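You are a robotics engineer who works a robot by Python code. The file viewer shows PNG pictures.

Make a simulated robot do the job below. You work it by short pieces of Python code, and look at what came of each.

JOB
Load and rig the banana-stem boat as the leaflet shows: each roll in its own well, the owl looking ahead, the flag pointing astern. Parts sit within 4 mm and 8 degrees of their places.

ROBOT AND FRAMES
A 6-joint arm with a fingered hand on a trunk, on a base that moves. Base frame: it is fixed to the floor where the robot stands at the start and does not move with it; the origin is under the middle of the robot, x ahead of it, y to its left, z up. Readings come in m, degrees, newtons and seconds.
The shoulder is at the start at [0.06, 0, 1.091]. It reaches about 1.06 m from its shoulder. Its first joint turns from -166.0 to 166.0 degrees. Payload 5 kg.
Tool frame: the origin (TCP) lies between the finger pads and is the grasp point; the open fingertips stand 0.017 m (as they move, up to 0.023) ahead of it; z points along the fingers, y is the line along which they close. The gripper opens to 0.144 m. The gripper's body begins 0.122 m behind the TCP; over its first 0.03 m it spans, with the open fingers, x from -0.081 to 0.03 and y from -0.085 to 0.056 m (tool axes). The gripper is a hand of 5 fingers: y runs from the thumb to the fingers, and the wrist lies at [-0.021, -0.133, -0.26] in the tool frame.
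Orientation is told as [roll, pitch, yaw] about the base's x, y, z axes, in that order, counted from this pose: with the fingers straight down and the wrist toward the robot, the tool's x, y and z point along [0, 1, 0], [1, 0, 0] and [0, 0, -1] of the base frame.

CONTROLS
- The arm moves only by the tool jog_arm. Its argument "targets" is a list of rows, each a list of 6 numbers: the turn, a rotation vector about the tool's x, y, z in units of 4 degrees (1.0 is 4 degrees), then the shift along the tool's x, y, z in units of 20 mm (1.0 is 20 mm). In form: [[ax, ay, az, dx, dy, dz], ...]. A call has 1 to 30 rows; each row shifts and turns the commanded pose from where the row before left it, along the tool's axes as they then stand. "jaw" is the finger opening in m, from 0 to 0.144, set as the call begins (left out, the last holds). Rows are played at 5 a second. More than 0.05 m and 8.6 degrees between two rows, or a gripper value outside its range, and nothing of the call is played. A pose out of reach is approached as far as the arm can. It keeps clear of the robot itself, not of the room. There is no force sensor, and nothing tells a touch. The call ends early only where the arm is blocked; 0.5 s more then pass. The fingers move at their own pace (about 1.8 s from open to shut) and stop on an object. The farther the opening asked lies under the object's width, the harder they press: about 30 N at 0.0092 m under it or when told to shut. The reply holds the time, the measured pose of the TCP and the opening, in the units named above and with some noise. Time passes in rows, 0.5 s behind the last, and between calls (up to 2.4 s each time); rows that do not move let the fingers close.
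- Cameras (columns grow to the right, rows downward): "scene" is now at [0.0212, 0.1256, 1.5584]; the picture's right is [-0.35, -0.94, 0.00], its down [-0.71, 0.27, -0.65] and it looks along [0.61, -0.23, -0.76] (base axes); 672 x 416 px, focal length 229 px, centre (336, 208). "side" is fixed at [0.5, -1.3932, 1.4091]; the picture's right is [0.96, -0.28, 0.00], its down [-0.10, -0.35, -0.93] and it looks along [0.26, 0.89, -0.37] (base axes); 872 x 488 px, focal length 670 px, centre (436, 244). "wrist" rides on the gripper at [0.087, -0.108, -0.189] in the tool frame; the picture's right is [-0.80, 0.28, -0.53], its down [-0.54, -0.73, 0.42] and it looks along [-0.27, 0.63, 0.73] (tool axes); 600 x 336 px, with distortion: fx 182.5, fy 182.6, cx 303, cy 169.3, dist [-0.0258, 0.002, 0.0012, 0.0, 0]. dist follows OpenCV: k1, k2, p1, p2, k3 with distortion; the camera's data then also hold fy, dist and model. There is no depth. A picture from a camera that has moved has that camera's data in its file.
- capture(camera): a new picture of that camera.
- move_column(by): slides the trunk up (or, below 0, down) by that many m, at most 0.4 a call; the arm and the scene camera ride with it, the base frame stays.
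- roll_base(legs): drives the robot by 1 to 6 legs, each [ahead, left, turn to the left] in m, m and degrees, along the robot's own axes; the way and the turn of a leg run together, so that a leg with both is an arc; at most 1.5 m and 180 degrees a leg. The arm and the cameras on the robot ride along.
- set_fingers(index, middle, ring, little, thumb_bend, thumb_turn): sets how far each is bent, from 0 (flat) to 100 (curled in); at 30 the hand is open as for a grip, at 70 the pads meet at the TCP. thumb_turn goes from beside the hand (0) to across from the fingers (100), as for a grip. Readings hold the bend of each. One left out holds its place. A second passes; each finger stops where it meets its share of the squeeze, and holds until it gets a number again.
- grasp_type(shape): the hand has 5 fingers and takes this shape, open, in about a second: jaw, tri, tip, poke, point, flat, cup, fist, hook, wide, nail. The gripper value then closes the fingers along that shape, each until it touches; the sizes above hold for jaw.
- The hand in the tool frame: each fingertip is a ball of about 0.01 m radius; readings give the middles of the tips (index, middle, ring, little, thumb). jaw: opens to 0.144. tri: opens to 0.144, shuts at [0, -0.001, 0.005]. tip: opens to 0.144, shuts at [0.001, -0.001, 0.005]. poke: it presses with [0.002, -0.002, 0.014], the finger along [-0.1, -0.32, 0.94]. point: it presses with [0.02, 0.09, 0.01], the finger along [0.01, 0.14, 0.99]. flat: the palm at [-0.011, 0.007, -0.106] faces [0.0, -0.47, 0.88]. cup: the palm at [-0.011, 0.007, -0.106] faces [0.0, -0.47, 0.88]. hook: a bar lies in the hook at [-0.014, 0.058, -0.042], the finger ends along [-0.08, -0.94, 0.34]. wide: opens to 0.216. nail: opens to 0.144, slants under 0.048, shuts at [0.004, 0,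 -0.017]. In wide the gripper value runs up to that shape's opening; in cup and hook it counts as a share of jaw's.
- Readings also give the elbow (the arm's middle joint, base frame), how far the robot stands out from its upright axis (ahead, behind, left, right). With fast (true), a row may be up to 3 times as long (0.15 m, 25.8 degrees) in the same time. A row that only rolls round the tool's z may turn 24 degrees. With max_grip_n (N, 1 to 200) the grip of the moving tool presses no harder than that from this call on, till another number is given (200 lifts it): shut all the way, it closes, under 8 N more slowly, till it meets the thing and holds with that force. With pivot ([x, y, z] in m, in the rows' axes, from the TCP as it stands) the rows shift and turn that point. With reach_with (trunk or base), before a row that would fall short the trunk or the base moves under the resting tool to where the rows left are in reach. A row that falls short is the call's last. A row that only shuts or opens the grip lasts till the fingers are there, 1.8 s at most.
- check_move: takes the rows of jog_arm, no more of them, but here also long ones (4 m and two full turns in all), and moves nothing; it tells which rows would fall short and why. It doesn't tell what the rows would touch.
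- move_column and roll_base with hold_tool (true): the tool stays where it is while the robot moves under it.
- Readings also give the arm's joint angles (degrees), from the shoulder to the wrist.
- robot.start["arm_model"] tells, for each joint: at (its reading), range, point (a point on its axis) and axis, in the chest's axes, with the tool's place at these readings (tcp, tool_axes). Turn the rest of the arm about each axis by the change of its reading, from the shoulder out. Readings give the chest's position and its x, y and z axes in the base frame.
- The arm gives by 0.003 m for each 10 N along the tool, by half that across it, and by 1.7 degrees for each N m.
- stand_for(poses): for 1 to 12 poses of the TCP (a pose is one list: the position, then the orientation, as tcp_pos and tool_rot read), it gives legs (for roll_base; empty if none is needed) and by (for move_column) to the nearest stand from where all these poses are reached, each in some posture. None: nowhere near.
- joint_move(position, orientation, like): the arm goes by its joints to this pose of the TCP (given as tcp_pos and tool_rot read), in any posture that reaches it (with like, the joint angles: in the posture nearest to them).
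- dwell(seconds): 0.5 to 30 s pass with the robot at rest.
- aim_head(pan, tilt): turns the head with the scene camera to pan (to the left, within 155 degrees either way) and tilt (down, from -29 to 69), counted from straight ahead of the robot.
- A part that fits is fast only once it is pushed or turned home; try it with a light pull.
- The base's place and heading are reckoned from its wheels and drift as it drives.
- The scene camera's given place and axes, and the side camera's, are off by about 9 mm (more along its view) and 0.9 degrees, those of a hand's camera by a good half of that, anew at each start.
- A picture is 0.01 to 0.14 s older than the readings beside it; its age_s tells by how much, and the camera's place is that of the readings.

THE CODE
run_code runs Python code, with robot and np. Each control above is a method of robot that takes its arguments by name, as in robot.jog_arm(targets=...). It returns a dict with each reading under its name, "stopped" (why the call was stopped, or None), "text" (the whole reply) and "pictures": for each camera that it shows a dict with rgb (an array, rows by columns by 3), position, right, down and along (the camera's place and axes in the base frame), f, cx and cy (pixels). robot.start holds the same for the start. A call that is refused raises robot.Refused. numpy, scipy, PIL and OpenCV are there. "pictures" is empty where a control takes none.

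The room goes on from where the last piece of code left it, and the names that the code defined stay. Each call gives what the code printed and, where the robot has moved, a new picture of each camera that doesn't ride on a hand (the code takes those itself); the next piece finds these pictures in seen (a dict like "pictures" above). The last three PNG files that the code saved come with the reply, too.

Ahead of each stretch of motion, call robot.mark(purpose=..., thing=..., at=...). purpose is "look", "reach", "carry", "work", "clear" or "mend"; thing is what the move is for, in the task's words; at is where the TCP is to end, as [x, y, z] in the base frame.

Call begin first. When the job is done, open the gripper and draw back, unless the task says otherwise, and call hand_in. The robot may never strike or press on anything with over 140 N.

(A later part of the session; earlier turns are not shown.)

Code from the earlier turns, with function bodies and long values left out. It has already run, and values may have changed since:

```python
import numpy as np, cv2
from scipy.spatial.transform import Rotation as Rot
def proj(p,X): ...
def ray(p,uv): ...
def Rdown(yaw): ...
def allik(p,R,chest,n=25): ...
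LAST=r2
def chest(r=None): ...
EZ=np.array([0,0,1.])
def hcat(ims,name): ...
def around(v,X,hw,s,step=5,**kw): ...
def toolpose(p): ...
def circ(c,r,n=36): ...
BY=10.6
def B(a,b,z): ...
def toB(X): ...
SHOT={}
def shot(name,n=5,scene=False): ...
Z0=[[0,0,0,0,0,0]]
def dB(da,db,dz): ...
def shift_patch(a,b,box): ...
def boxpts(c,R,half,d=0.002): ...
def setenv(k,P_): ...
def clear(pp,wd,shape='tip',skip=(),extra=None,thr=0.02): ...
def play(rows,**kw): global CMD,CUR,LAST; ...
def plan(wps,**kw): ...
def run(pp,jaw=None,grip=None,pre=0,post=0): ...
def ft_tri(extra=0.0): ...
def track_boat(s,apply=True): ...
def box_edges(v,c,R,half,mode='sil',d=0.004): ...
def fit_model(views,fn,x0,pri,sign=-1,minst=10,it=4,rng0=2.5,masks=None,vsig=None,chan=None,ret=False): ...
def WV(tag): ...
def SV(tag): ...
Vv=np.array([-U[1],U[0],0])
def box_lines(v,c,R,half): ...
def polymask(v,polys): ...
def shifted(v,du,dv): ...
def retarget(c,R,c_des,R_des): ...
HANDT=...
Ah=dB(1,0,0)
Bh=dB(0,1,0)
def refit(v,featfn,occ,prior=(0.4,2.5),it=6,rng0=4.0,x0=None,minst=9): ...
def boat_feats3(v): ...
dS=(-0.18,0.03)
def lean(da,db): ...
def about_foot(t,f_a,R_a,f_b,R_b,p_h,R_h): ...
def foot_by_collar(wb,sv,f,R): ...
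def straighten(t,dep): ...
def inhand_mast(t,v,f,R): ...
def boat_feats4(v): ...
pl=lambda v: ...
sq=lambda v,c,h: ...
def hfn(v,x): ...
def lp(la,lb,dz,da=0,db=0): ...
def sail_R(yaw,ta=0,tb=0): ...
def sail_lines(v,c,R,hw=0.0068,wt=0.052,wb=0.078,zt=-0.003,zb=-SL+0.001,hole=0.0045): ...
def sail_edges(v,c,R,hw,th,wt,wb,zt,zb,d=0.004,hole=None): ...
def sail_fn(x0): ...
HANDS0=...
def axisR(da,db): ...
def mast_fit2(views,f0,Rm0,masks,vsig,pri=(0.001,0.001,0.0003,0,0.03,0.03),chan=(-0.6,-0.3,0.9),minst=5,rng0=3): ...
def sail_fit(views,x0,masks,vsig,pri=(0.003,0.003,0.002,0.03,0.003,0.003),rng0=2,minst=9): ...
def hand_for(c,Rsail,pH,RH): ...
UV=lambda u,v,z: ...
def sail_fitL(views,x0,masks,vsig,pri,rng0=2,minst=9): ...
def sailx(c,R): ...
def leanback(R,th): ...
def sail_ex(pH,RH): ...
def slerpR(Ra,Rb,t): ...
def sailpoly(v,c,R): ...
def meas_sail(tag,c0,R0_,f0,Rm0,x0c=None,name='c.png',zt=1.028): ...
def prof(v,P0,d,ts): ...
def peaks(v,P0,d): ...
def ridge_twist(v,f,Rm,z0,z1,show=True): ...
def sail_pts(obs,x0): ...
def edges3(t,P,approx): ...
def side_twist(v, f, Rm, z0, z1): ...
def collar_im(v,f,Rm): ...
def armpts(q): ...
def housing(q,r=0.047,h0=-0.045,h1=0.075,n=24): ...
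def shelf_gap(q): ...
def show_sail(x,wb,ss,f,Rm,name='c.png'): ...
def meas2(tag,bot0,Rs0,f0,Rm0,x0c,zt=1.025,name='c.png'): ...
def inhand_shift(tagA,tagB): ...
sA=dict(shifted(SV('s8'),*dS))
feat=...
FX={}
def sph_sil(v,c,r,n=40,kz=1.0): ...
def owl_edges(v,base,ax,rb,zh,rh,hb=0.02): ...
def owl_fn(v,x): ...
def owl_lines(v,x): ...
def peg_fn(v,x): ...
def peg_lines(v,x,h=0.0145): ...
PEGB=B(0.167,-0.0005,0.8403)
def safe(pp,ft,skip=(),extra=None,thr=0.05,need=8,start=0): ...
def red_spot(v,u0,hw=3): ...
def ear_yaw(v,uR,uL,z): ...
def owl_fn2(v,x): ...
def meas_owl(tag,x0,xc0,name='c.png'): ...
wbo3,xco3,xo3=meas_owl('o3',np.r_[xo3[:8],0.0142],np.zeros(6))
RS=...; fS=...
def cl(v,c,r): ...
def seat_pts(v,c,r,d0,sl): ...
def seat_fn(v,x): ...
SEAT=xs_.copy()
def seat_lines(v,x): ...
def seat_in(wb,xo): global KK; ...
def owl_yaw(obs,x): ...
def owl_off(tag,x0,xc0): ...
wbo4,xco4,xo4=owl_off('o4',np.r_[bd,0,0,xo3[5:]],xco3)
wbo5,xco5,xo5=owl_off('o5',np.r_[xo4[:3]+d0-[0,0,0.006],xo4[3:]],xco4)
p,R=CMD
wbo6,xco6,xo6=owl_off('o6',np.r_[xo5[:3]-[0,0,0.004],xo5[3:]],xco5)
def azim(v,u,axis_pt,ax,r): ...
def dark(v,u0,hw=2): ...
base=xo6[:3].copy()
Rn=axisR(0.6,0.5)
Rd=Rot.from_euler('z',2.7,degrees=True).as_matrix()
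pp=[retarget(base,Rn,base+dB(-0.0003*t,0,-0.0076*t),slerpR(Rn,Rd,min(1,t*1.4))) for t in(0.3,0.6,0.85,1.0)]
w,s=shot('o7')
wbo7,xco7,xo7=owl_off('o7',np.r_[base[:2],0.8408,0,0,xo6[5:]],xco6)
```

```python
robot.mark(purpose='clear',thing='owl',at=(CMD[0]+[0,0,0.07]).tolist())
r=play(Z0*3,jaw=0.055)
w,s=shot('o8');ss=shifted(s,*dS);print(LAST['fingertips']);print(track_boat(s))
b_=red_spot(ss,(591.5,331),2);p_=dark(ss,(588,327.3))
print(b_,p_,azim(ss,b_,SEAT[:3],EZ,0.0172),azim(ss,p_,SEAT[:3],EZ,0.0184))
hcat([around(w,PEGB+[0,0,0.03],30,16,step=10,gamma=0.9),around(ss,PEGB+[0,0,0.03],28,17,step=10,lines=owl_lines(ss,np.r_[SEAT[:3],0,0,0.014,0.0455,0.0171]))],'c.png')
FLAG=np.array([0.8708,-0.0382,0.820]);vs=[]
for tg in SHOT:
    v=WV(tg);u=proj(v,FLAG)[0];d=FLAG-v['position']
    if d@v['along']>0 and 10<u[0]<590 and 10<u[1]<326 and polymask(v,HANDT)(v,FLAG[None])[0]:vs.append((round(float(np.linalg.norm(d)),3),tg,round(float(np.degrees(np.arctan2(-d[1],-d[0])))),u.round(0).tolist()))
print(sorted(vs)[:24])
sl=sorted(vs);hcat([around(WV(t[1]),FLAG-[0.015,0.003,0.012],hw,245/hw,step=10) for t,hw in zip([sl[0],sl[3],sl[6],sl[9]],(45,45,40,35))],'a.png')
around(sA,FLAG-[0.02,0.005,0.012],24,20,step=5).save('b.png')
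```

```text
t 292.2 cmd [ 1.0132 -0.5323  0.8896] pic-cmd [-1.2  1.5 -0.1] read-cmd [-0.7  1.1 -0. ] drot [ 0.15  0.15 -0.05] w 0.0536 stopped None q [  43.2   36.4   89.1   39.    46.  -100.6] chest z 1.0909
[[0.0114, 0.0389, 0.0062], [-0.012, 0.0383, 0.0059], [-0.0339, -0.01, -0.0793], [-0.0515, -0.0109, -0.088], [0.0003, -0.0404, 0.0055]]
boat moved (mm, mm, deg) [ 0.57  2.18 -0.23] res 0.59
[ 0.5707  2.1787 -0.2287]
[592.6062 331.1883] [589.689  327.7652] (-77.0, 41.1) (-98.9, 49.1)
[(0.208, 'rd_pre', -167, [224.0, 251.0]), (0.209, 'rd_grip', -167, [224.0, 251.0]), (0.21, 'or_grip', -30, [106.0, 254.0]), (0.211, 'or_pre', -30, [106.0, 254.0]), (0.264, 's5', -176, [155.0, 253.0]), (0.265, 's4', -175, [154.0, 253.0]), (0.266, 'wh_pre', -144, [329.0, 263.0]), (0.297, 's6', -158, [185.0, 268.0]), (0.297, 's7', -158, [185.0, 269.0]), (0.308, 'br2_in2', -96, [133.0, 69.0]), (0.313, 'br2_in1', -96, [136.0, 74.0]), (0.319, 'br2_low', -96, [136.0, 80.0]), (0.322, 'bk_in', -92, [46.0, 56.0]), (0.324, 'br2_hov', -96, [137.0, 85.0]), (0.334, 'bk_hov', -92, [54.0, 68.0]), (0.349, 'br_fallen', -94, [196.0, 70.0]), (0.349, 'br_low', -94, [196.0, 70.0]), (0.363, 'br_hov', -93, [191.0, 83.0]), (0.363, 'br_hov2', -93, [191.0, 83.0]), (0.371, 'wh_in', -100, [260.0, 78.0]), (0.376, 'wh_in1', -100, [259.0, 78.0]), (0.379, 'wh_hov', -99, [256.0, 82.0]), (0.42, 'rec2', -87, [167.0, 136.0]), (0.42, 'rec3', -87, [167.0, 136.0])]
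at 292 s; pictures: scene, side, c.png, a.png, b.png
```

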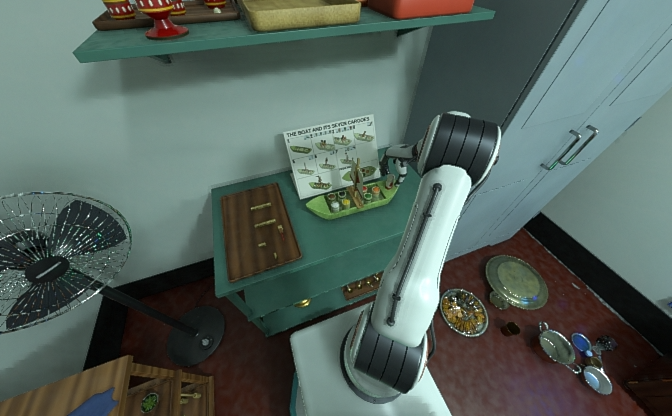

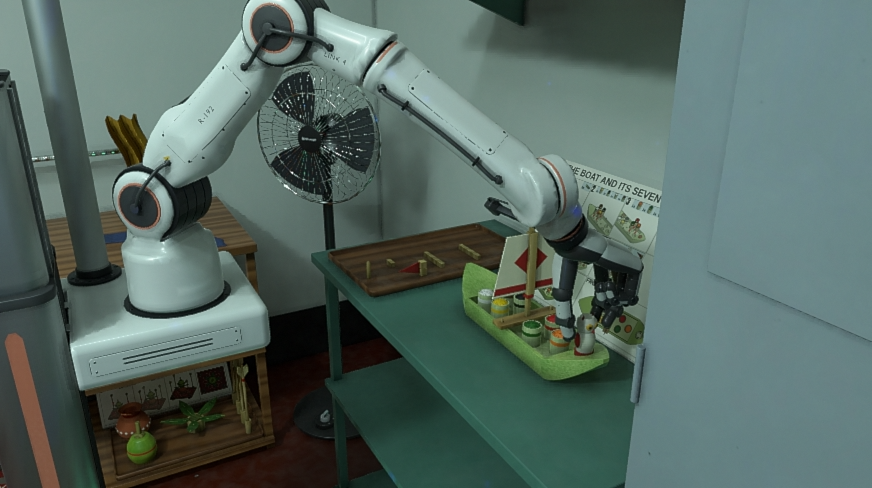

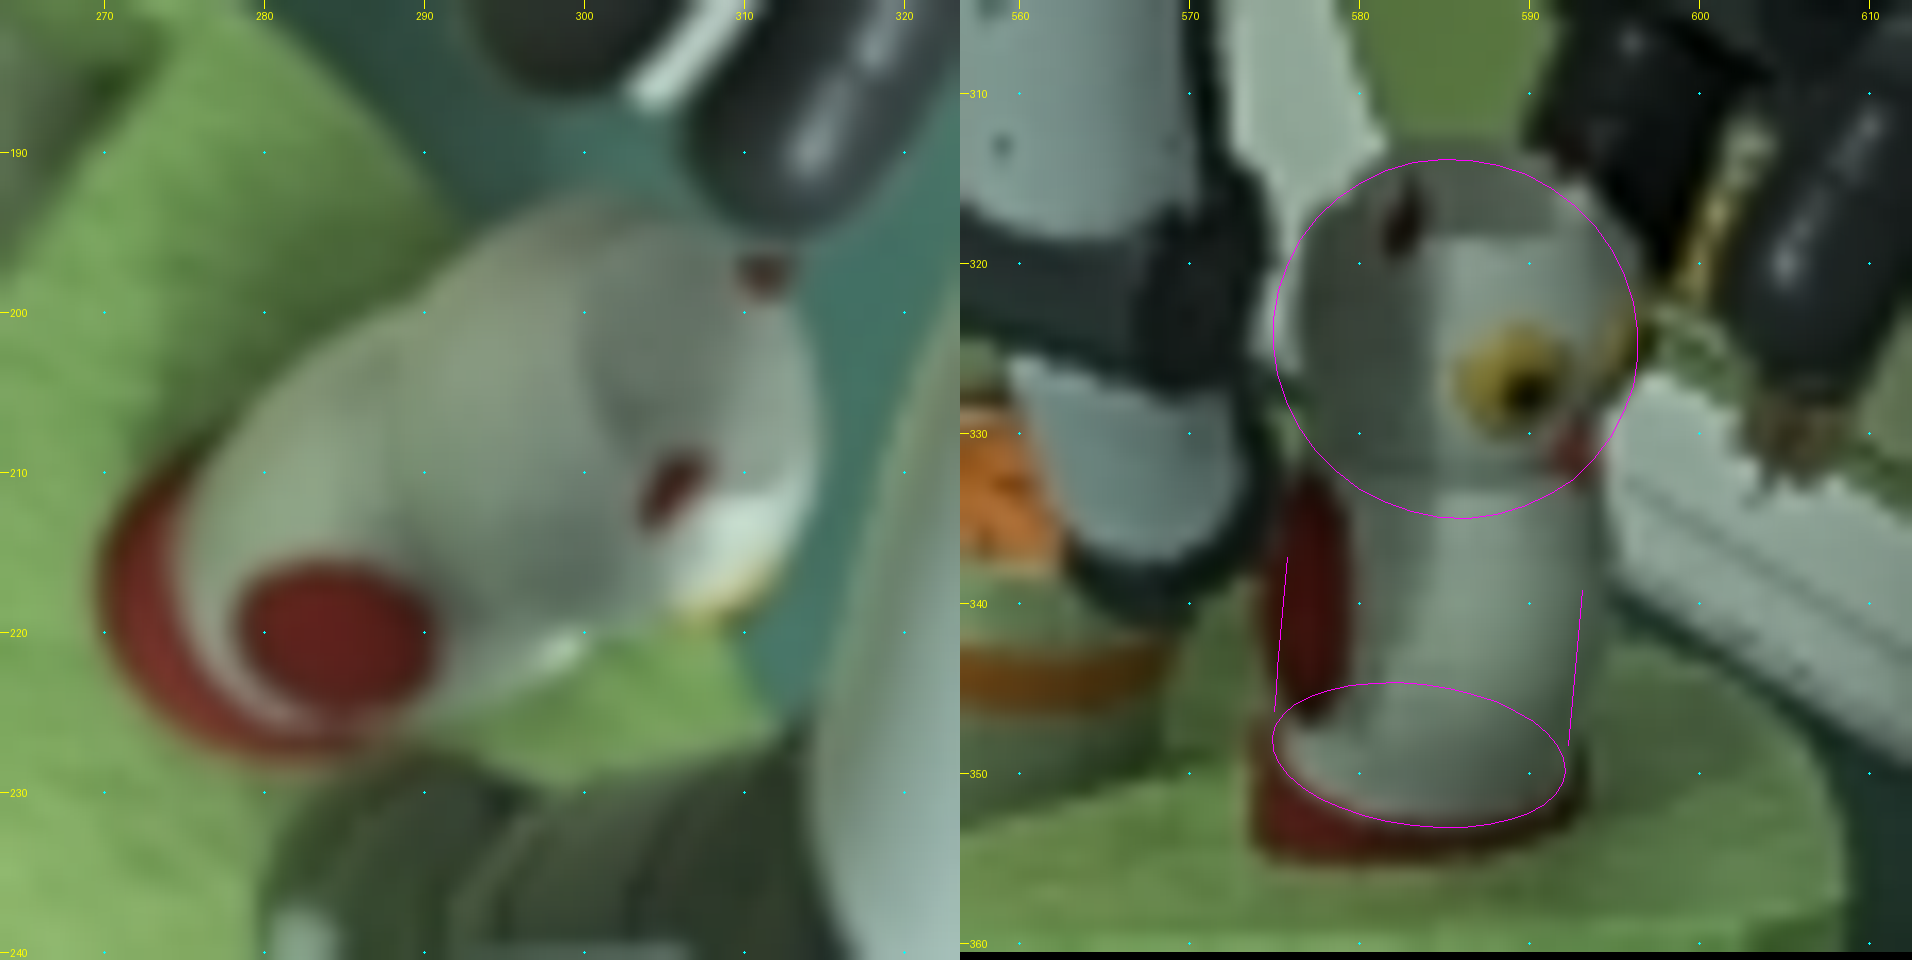

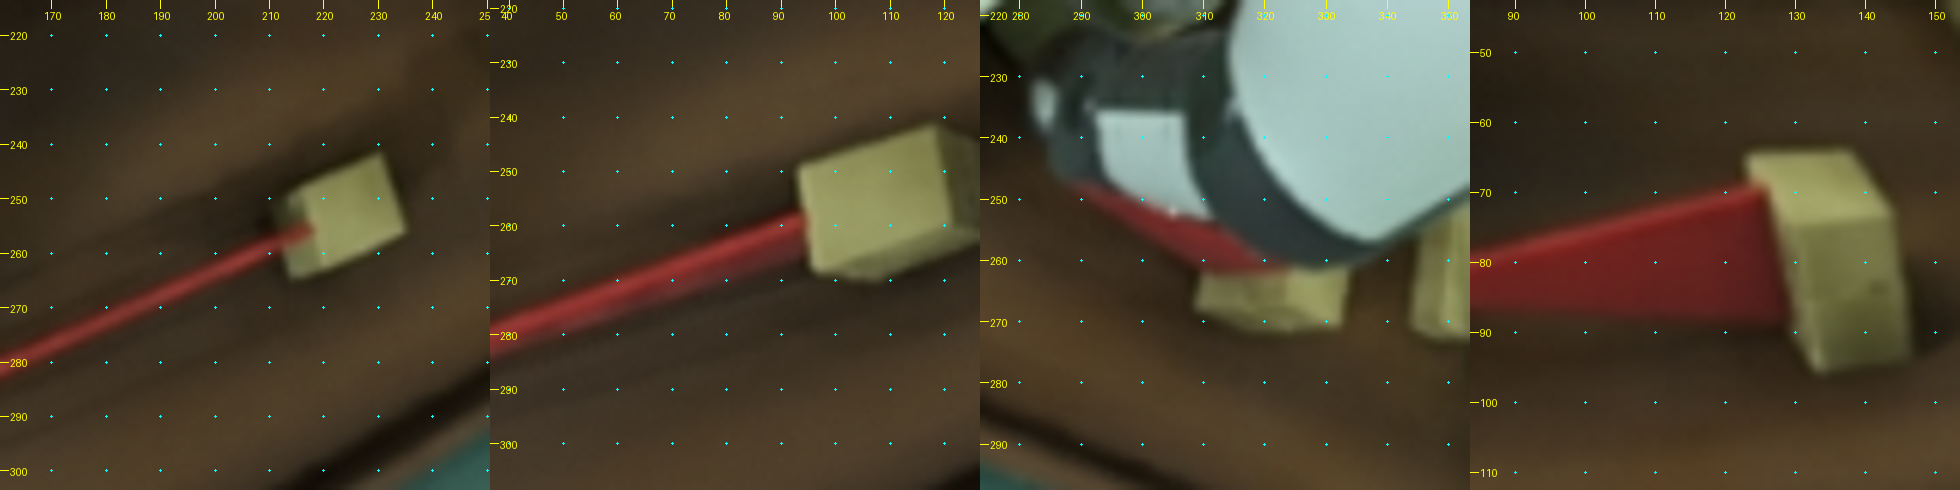

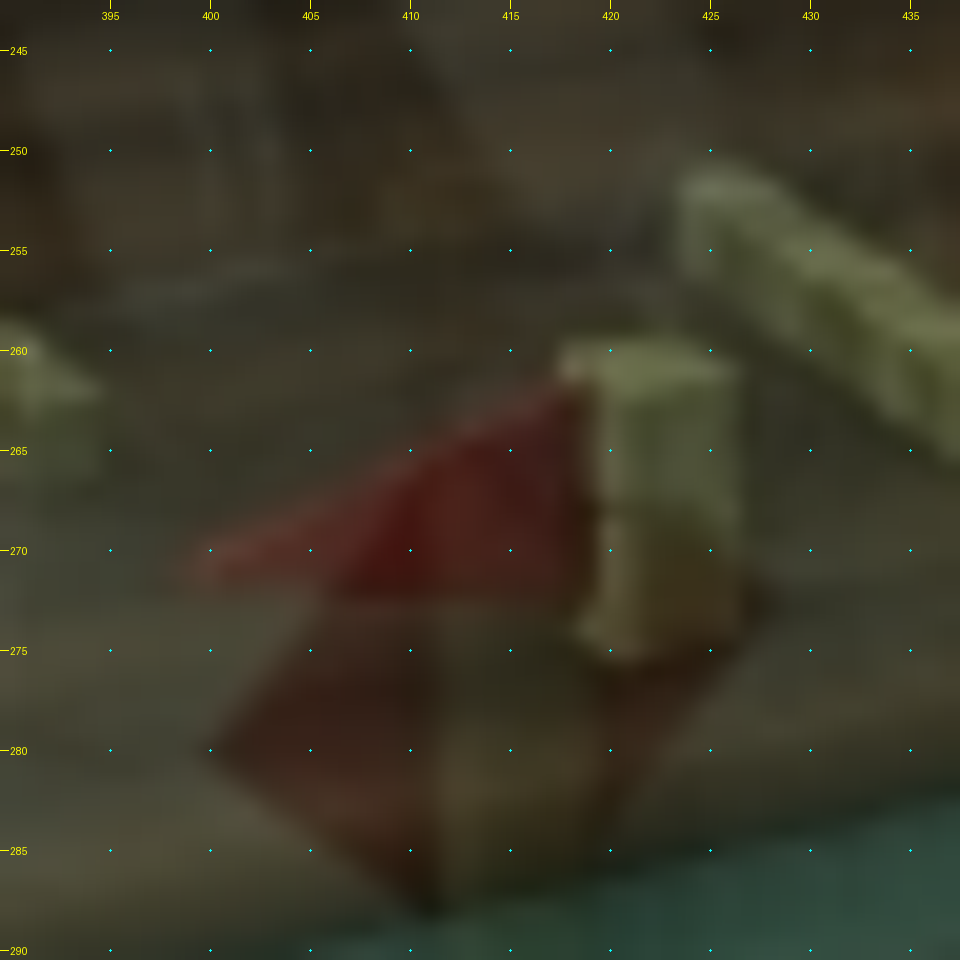

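```python
HANDO3=[[(292,186),(296,165),(305,155),(330,120),(600,120),(600,336),(340,275),(310,265),(283,255),(278,238),(283,226),(300,228),(313,226),(319,198),(310,197),(305,190)]]
sp=proj(w,np.array([B(0.004,y,z) for y,z in[(-0.082,0.872),(0.082,0.872),(0.054,0.995),(-0.054,0.995)]]))
wbo8,xco8,_=refit(w,boat_feats3,polymask(w,HANDO3+[sp]),x0=xco7)
xo8,sh8=fit_model([wbo8,ss],owl_fn2,np.r_[SEAT[:3],0,0,xo7[5:]],[0.002,0.002,0.0005,0.005,0.005,0,0,0,0.0005],sign=0,minst=8,it=6,rng0=2,masks=[polymask(w,HANDO3),None],vsig=[0.001,0.0001])
print(toB(xo8[:3])*1000)
print('beak',azim(ss,b_,xo8[:3],EZ,0.0172),'pupil+24.1',azim(ss,p_,xo8[:3],EZ,0.0184)[0]+24.1,'ears',ear_yaw(wbo8,(305.6,211.2),(311,197.9),0.8405+0.0607),'want',BY-90)
# flag cap
def cap_R(yaw,ta=0,tb=0):return Rot.from_rotvec([ta,tb,0]).as_matrix()@Rot.from_euler('z',yaw).as_matrix()
def cap_fn(v,x):
    R=cap_R(*x[3:6]);hw,h=x[6:8];X,T=box_edges(v,x[:3]-R[:,2]*h/2,R,(hw,hw,h/2),'sil',0.0015);Xs=[X];Ts=[T]
    return X,T
def pen_poly(v,x,grow=0.003):
    R=cap_R(*x[3:6]);return proj(v,x[:3]+np.array([[0.007,sy*grow,z] for sy,z in[(-1,grow),(1,grow)]]+[[0.066,grow,-0.013],[0.066,-grow,-0.015],[0.007,grow,-0.029],[0.007,-grow,-0.029]])@R.T)
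def flag_lines(v,x):
    R=cap_R(*x[3:6]);hw,h=x[6:8];return box_lines(v,x[:3]-R[:,2]*h/2,R,(hw,hw,h/2))+[proj(v,x[:3]+np.array([[hw,0,-0.001],[PT[0],0,PT[1]],[hw,0,-0.027]])@R.T)]
PT=(0.0615,-0.014)
xf=np.r_[FLAG,np.radians(193),0,0,0.008,0.032]
vf=[WV('rd_pre'),WV('or_pre'),WV('br2_in2'),WV('s4'),ss]
xf,shf=fit_model(vf,cap_fn,xf,[0.002,0.002,0.001,0.05,0.001,0.001,0.001,0.002],sign=-1,minst=10,it=6,rng0=2.5,vsig=[0.001]*4+[0.0006]);print(np.degrees(xf[3]))
hcat([around(v,FLAG-[0.02,0.005,0.012],hw,196/hw,step=0,gamma=0.8,lines=flag_lines(v,np.r_[xf[:3]+shf[i],xf[3:]])) for i,(v,hw) in enumerate(zip(vf,(49,62,49,49,22)))],'a.png')
ims=[around(WV(t),B(0.004,0,1.015),45,7,step=10) for t in('o4','o6','o8')];hcat(ims,'b.png')
for yw in(103,):print([(o[0].round(0).tolist(),round(o[1]*100,1)) for o in allik(FLAG-[0,0,0.004],Rdown(yw),chest())])
print([(o[0].round(0).tolist(),round(o[1]*100,1)) for o in allik(B(0,0,1.06),Rdown(10.5),chest())])
```

```text
view corr [-0.14 -0.7   0.63  3.8   0.33 -0.43] [5, 2, 0, 0, 3, 3, 18, 3, 24, 168] 0.18
  fit [ 1.0129 -0.5322  0.841   0.0018 -0.0005  0.0155  0.0455  0.0171  0.0139] sd [0.0004 0.0006 0.0004 0.0046 0.0043 0.0003] n [50, 53] res 0.2 view shifts [[-0.6, -0.3, 0.9], [0.0, 0.0, 0.0]]
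[167.1243  -0.6908 840.9552]
beak (-77.8, 41.1) pupil+24.1 -75.4 ears (np.float64(-76.2), np.float64(20.5), array([305.59, 211.  ]), array([311.17, 197.95])) want -79.45209701677317
  fit [ 0.8714 -0.039   0.8203  3.3691 -0.0001 -0.0002  0.0073  0.033 ] sd [0.0004 0.0005 0.0006 0.0081 0.001  0.001  0.     0.0003] n [70, 79, 60, 74, 52] res 0.1 view shifts [[0.1, -0.4, 0.1], [0.7, 0.1, 0.3], [-0.6, -0.2, -0.0], [-0.2, 0.1, -0.4], [0.1, 0.0, 0.1]]
193.0330613319154
[([-1.0, 38.0, 98.0, -115.0, -64.0, 75.0], np.float64(10.6)), ([-1.0, 38.0, 98.0, 30.0, 64.0, -140.0], np.float64(10.9))]
[([26.0, 10.0, 101.0, 14.0, 43.0, -52.0], np.float64(8.6)), ([26.0, 10.0, 101.0, -144.0, -43.0, 150.0], np.float64(8.5))]
at 292 s; pictures: a.png, b.png
```

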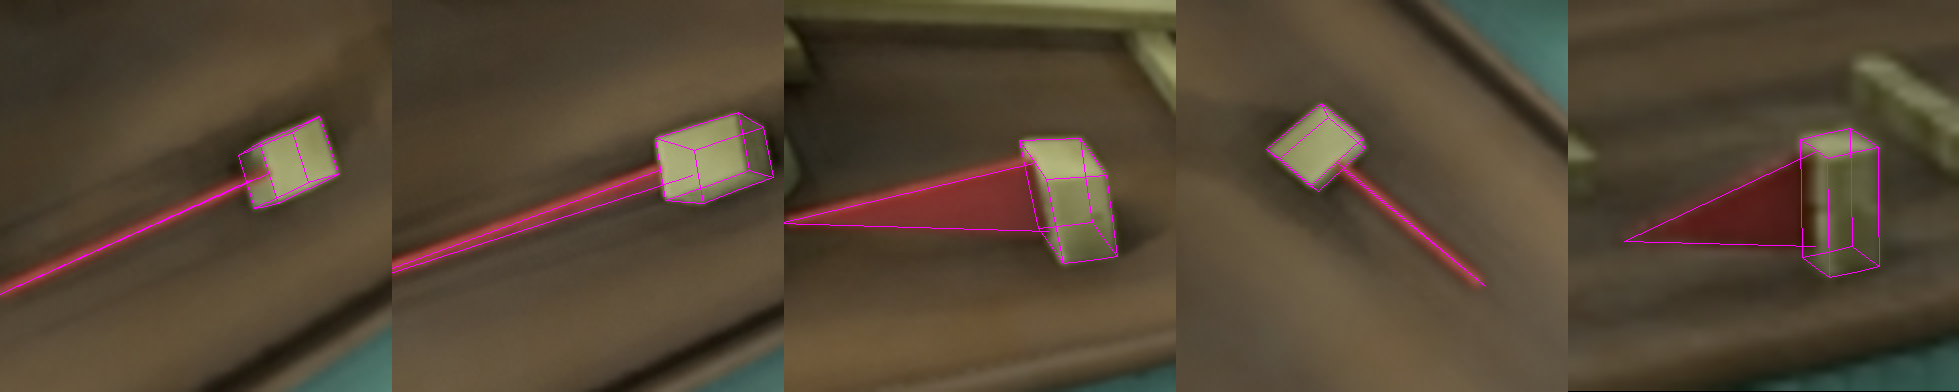

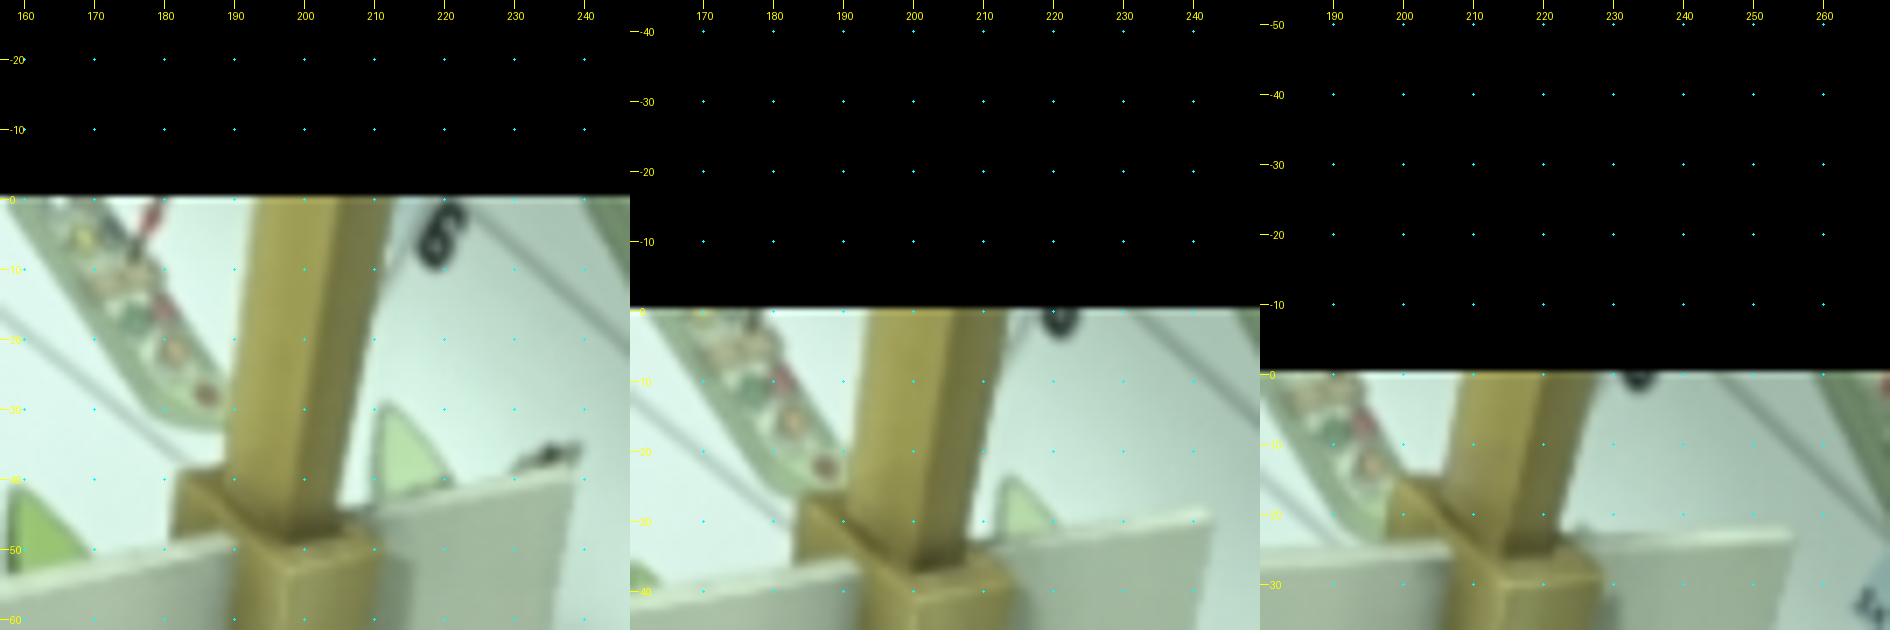

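```python
def twist_view(v,f,Rm,z0,z1,side=8.0):
    ax=-Rm[:,0];ts=np.linspace(-0.016,0.016,641);res=[]
    for z in np.linspace(z0,z1,9):
        m=f+ax*(z-f[2])/ax[2];dv=v['position']-m;dv-=ax*(dv@ax);D=np.linalg.norm(dv);dv/=D;d=np.cross(ax,dv)
        P=np.mean([prof(v,m+ax*k*0.0005,d,ts) for k in(-2,-1,0,1,2)],0);y=(P[:,0]-P[:,2])/(P.sum(1)+1);k=y>0.5*np.percentile(y,90);idx=np.where(k)[0]
        lab=np.split(idx,np.where(np.diff(idx)>1)[0]+1);idx=max(lab,key=len);a,b=ts[idx[0]]*1000,ts[idx[-1]]*1000
        t=ts*1000;e=[]
        for a0,ch,wd in[(a,(0,0,1),0.8),(b,(0,0,1),0.8)]:
            g=np.abs(np.gradient(P@np.array(ch,float)));mm=np.abs(t-a0)<wd;i=np.where(mm)[0][g[mm].argmax()];kk=np.abs(t-t[i])<0.8;wg=np.clip(g[kk]-0.5*g[i],0,None);e.append((wg*t[kk]).sum()/wg.sum())
        g=np.abs(np.gradient(P[:,0]+P[:,1]));mm=(t>e[0]+1.6)&(t<e[1]-1.6);i=np.where(mm)[0][g[mm].argmax()];kk=np.abs(t-t[i])<0.8;wg=np.clip(g[kk]-0.5*g[i],0,None);rd=(wg*t[kk]).sum()/wg.sum()
        res.append([e[0],rd,e[1],np.degrees(np.arctan2(dv@Ah,-dv@Bh))])
    e0,rd,e1,az=np.median(res,0);ph=np.degrees(np.arctan2(e1-rd,rd-e0))
    return np.round([e0,rd,e1,e1-e0,az,ph,az-ph],2)
for tg,v in[('o3',wbo3),('o4',wbo4),('o5',wbo5),('o6',wbo6),('o3 raw',WV('o3')),('o4 raw',WV('o4')),('o5 raw',WV('o5'))]:
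    print(tg,twist_view(v,fS,RS,1.0,1.012 if tg[1]>'4' else 1.02))
v=shifted(SV('o0'),*dS);print('side',side_twist(v,fS,RS,1.0,1.025),side_twist(v,fS,RS,0.835,0.86))
```

```text
o3 [-8.4  -1.88  2.63 11.03 36.86 34.71  2.15]
o4 [-6.19  0.38  4.87 11.06 37.48 34.29  3.2 ]
o5 [-6.95 -0.33  4.18 11.12 36.94 34.27  2.67]
o6 [-5.32  1.33  5.89 11.21 37.92 34.43  3.5 ]
o3 raw [-8.85 -2.19  2.32 11.16 37.16 34.1   3.06]
o4 raw [-6.44  0.21  4.73 11.16 37.22 34.16  3.05]
o5 raw [-7.57 -0.9   3.63 11.2  36.6  34.21  2.39]
side (array([-5.75, -1.12,  4.94]), np.float64(10.69), np.float64(-0.72), np.float64(2.0)) (array([-4.8 ,  0.87,  6.13]), np.float64(10.93), np.float64(0.2), np.float64(11.5))
at 292 s; pictures: none, as the robot has not moved
```

```python
XF=xf.copy();FLAG=XF[:3].copy();FY=np.degrees(XF[3])
setenv('owl',np.vstack([circ(SEAT[:3]+[0,0,z],0.018 if z<0.055 else 0.013,36)[0] for z in np.arange(0,0.067,0.003)]))
Rf_=cap_R(XF[3]);setenv('flag',np.vstack([boxpts(FLAG-EZ*0.0165,Rf_,(0.0073,0.0073,0.0165),0.002),[FLAG+Rf_@[x,0,-0.014+s_*0.013*(1-x/0.062)] for x in np.arange(0.008,0.062,0.002) for s_ in(-1,0,1)]]))
p,R=CMD;Rg=Rdown(FY-90)
pfh=FLAG+[0,0,-0.0045+0.04]
pp=plan([(p+[0,0,0.075],R),(UV(0.76,-0.63,1.02),Rdown(32)),(UV(0.765,-0.42,1.01),Rdown(68)),(pfh+[0,0,0.055]-Vv*0.02,Rdown(FY-92)),(pfh,Rg)],vmax=0.042,wmax=7.5,blend=0.05,v0=0.3,vend=0.2)
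qq=safe(pp,ft_tri(0.028),need=4);print(len(pp));print(qq[:,:6].round(0))
print(clear(pp[3:],ft_tri(0.028),'tri',thr=0.06))
pg=FLAG+[0,0,-0.0045];print(clear([(pg,Rg)],ft_tri(0.006),'tri',thr=0.03))
```

```text
rows 20 q end [  -1.   34.   98.   27.   68. -137.] min [  -1.    5.   88.   23.   47. -137.] max [ 44.  35. 115.  37.  73. -96.] err 0.0 sv 8.5 step 5.6
shelf gap 156.1 {'boat': (47.2, 'tip0', 0), 'tray': (44.6, 'thumb', 19), 'sail': (30.9, 'tip1', 7), 'mast': (48.5, 'pip0', 5), 'owl': (11.1, 'tip0', 0), 'flag': (30.4, 'tip0', 19)}
20
[[  43.   35.   88.   37.   47.  -99.]
 [  43.   33.   88.   34.   50.  -96.]
 [  43.   28.   90.   31.   52.  -96.]
 [  44.   23.   95.   30.   55.  -98.]
 [  44.   18.  101.   29.   58. -101.]
 [  44.   12.  106.   27.   60. -103.]
 [  43.    9.  109.   26.   63. -106.]
 [  40.    7.  112.   25.   66. -111.]
 [  36.    6.  113.   25.   67. -115.]
 [  32.    5.  115.   24.   69. -118.]
 [  27.    5.  115.   23.   71. -120.]
 [  22.    6.  115.   23.   71. -123.]
 [  18.   10.  113.   24.   71. -125.]
 [  13.   14.  110.   24.   70. -128.]
 [   9.   19.  107.   24.   71. -130.]
 [   5.   24.  103.   24.   72. -133.]
 [   2.   28.   99.   23.   73. -135.]
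 [   0.   31.   98.   25.   71. -136.]
 [  -1.   33.   98.   26.   69. -137.]
 [  -1.   34.   98.   27.   68. -137.]]
{'table': (59.6, 'tip0', 16), 'tray': (44.6, 'thumb', 16), 'sail': (30.9, 'tip1', 4), 'mast': (48.5, 'pip0', 2), 'flag': (30.4, 'tip0', 16)}
{'table': (19.6, 'tip0', 0), 'tray': (6.0, 'thumb', 0), 'flag': (7.5, 'tip0', 0)}
at 292 s; pictures: none, as the robot has not moved
```

```python
robot.mark(purpose='reach',thing='flag',at=pg.tolist())
r=run(pp)
w,s=shot('f0');ss=shifted(s,*dS);print(LAST['fingertips']);print(track_boat(s))
xf0,_=fit_model([w],cap_fn,XF,[0.003,0.003,0.0003,0.02,0,0,0,0],sign=-1,minst=10,it=6,rng0=2.5,masks=[polymask(w,HANDO3)])
pT,RT=toolpose(SHOT['f0']['w']);print('cap top in tool',RT.T@(xf0[:3]-pT)*1000,np.degrees(xf0[3]))
hcat([around(w,FLAG,45,11,step=10,gamma=0.8,lines=flag_lines(w,xf0)),around(ss,B(0.06,0,0.92),82,6,step=10)],'c.png')
around(ss,PEGB+[0,0,0.03],28,17,step=10,lines=owl_lines(ss,np.r_[SEAT[:3],0,0,0.014,0.0455,0.0171])).save('b.png')
```

```text
t 297.4 cmd [ 0.8714 -0.039   0.8558] pic-cmd [-0.6 -0.9  0.7] read-cmd [ 0.4  0.1 -0.3] drot [-0.07  0.15 -0.2 ] w 0.0538 stopped None q [  -0.8   33.9   98.2   26.5   68.  -137.3] chest z 1.0906
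[[0.0114, 0.0389, 0.0062], [-0.012, 0.0383, 0.0059], [-0.0345, -0.0098, -0.078], [-0.0515, -0.0109, -0.088], [0.0003, -0.0404, 0.0055]]
boat moved (mm, mm, deg) [ 0.62  2.09 -0.26] res 0.56
[ 0.616   2.0862 -0.2604]
  fit [ 0.8705 -0.0399  0.8203  3.3651 -0.0001 -0.0002  0.0073  0.033 ] sd [0.0002 0.0002 0.0003 0.0176] n [64] res 0.1 view shifts [[0.0, 0.0, 0.0]]
cap top in tool [ 0.1795  0.1322 36.1504] 192.80696937970754
at 297 s; pictures: scene, side, c.png, b.png
```

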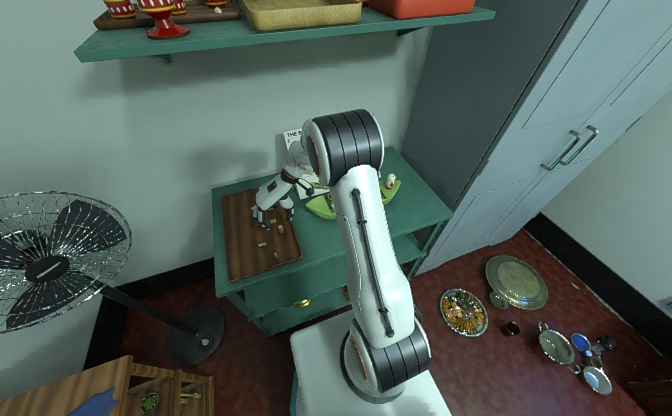

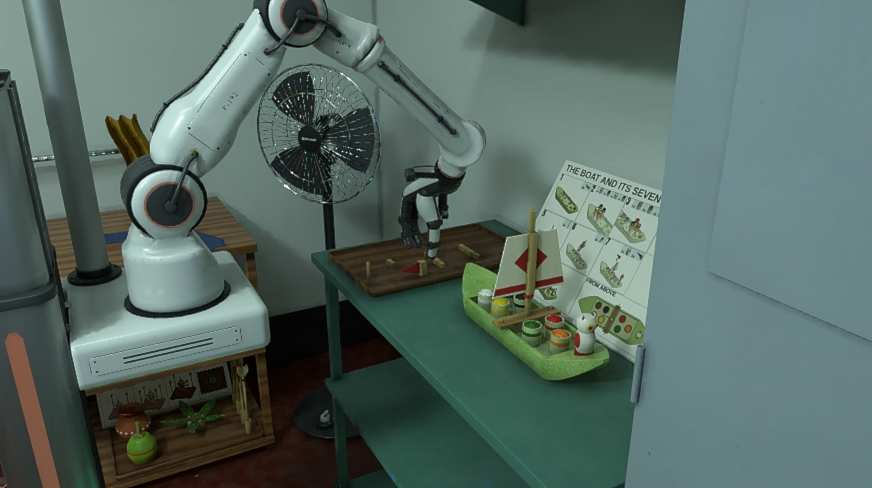

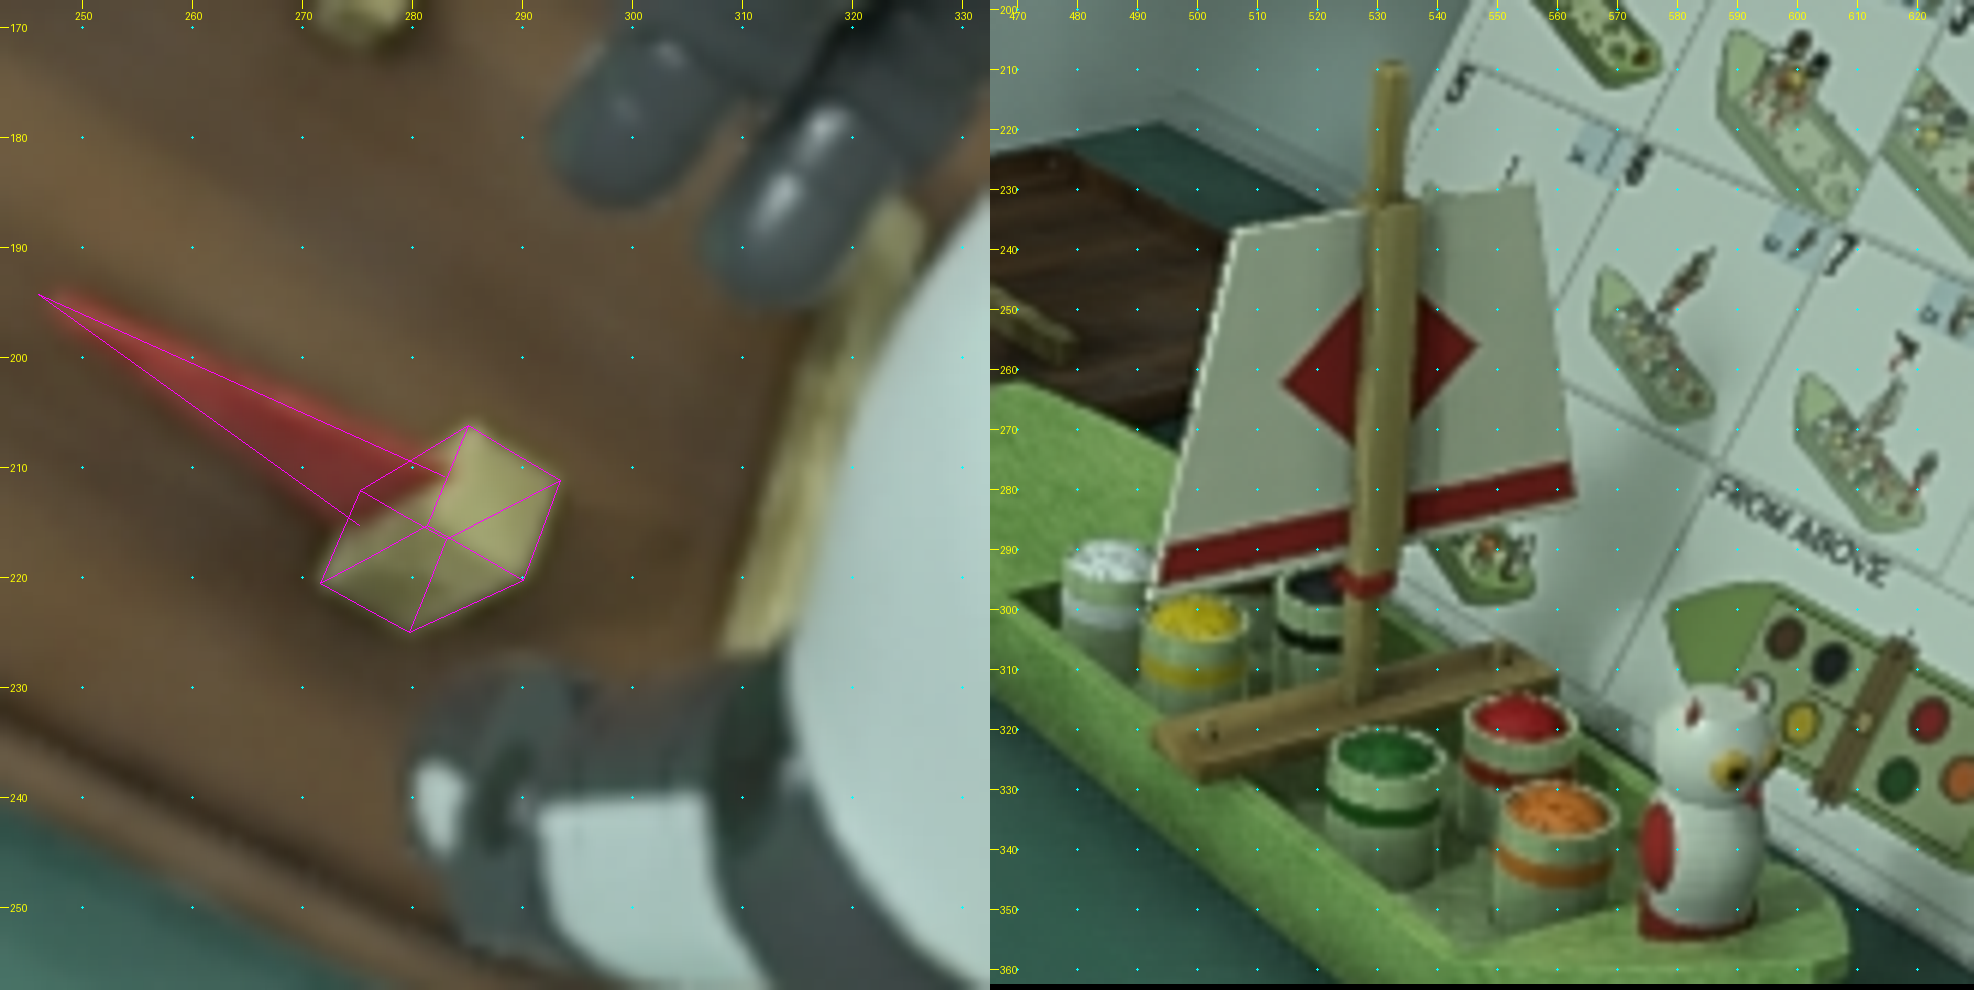

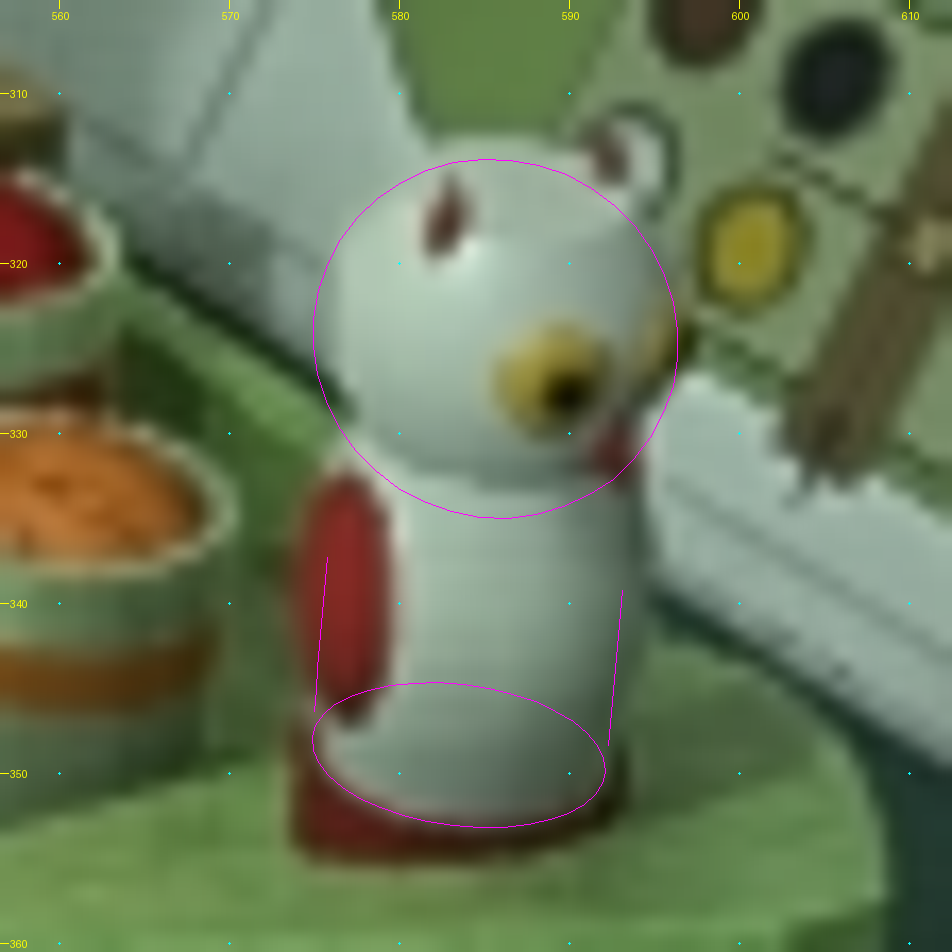

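```python
p,R=CMD;pg=p+[0,0,-0.0405]+R@[0.0004,0.0002,0]
r=run(plan([(pg,R)],vmax=0.011,v0=0.3,vend=0.25),jaw=0.032)
w,s=shot('f1')
xf1,_=fit_model([w],cap_fn,xf0,[0.003,0.003,0.0003,0.02,0,0,0,0],sign=-1,minst=10,it=6,rng0=2.5,masks=[polymask(w,HANDS0)])
pT,RT=toolpose(SHOT['f1']['w']);ct=RT.T@(xf1[:3]-pT)*1000;print('cap top in tool',ct,np.degrees(xf1[3]),LAST['fingertips'])
around(w,FLAG,45,10,step=10,gamma=0.8,lines=flag_lines(w,xf1)).save('b.png')
assert np.hypot(*ct[:2])<1.8
r=play(Z0*6,jaw=0.0,max_grip_n=7)
w,s=shot('f2');ss=shifted(s,*dS);print(LAST['fingertips'])
hcat([around(w,FLAG,45,11,step=10,gamma=0.8,lines=flag_lines(w,xf1)),around(ss,FLAG-[0.02,0,0],30,16,step=10,gamma=0.8,lines=flag_lines(ss,XF))],'c.png')
```

```text
t 298.9 cmd [ 0.871  -0.0389  0.8153] pic-cmd [-1.   1.2 -0.2] read-cmd [-0.5  0.8 -0.1] drot [-0.07  0.18 -0.28] w 0.0324 stopped None q [  -1.    37.9   98.3   29.7   64.4 -139.6] chest z 1.0906
  fit [ 0.8699 -0.0398  0.8203  3.3602 -0.0001 -0.0002  0.0073  0.033 ] sd [0.0002 0.0003 0.0003 0.018 ] n [44] res 0.07 view shifts [[0.0, 0.0, 0.0]]
cap top in tool [ 0.5398 -1.9638 -5.1731] 192.52687189638416 [[0.012, 0.0258, 0.0068], [-0.0117, 0.0265, 0.0058], [-0.0343, -0.0103, -0.0793], [-0.0522, -0.0121, -0.0868], [-0.0013, -0.0269, 0.0039]]
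Traceback (most recent call last):
  File "code216", line 8, in <module>
    assert np.hypot(*ct[:2])<1.8
           ^^^^^^^^^^^^^^^^^^^^^
AssertionError
at 299 s; pictures: scene, side, b.png
```

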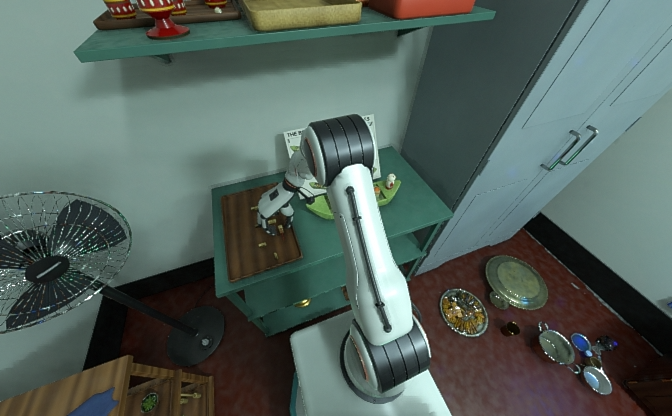

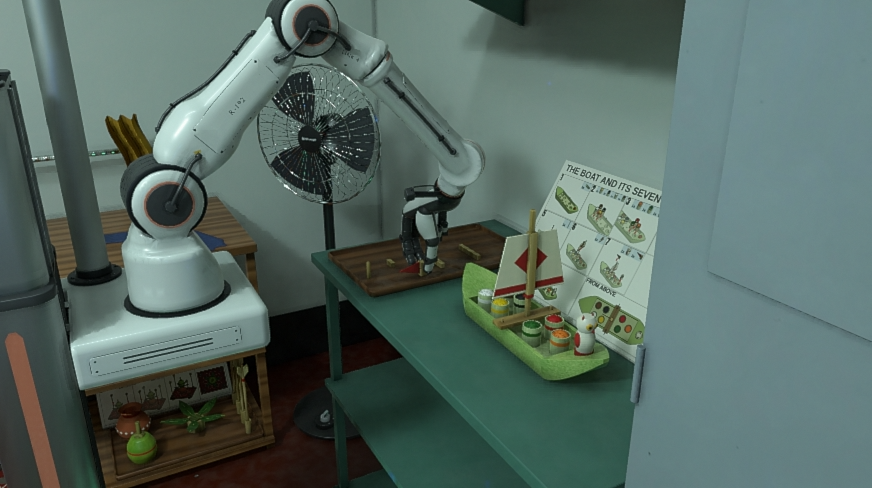

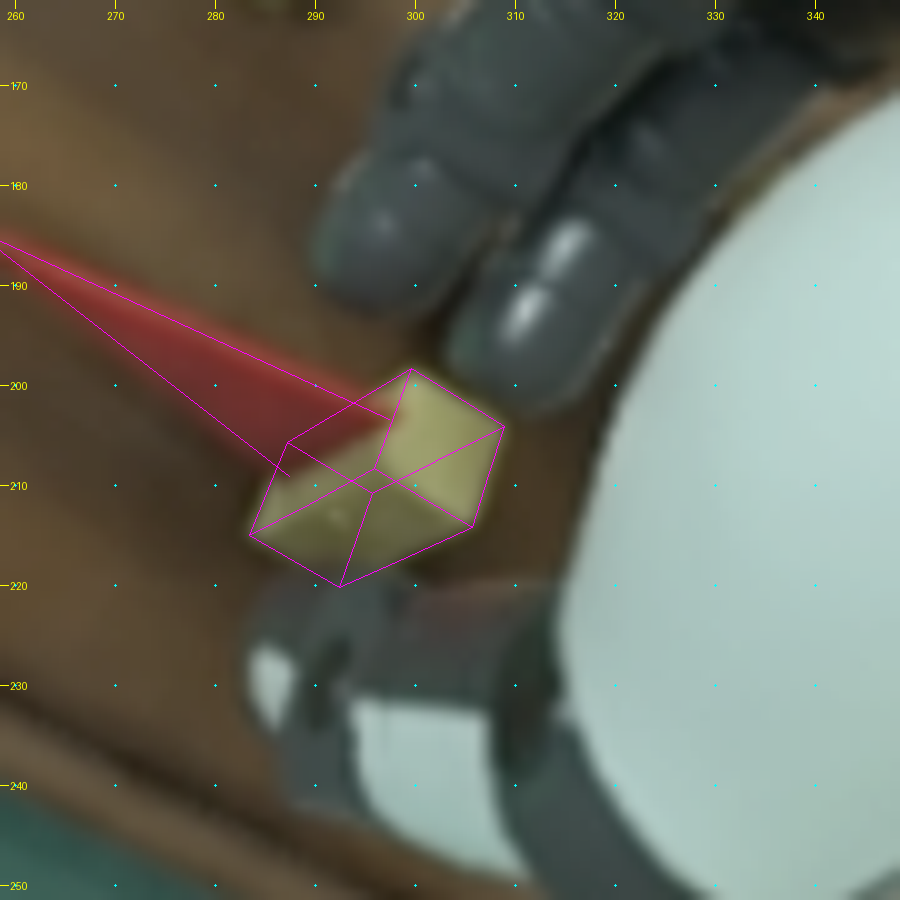

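```python
p,R=CMD
r=run([(p+R@[0.0007,-0.0015,0],R)],jaw=0.0,grip=7,post=5)
w,s=shot('f2');ss=shifted(s,*dS);print(LAST['fingertips'])
hcat([around(w,FLAG,45,11,step=10,gamma=0.8,lines=flag_lines(w,xf1)),around(ss,FLAG-[0.02,0,0],30,16,step=10,gamma=0.8,lines=flag_lines(ss,XF))],'c.png')
```

```text
t 300.6 cmd [ 0.8707 -0.0406  0.8153] pic-cmd [-0.4  0.5  0.1] read-cmd [ 0.4  1.  -0. ] drot [-0.09  0.12 -0.17] w 0.0057 stopped None q [  -0.8   37.8   98.5   29.7   64.4 -139.8] chest z 1.0906
[[0.0131, 0.0122, 0.0066], [-0.0125, 0.0147, 0.0062], [-0.0347, -0.0104, -0.0861], [-0.0502, -0.0101, -0.0933], [0.0001, -0.0168, 0.005]]
at 301 s; pictures: scene, side, c.png
```

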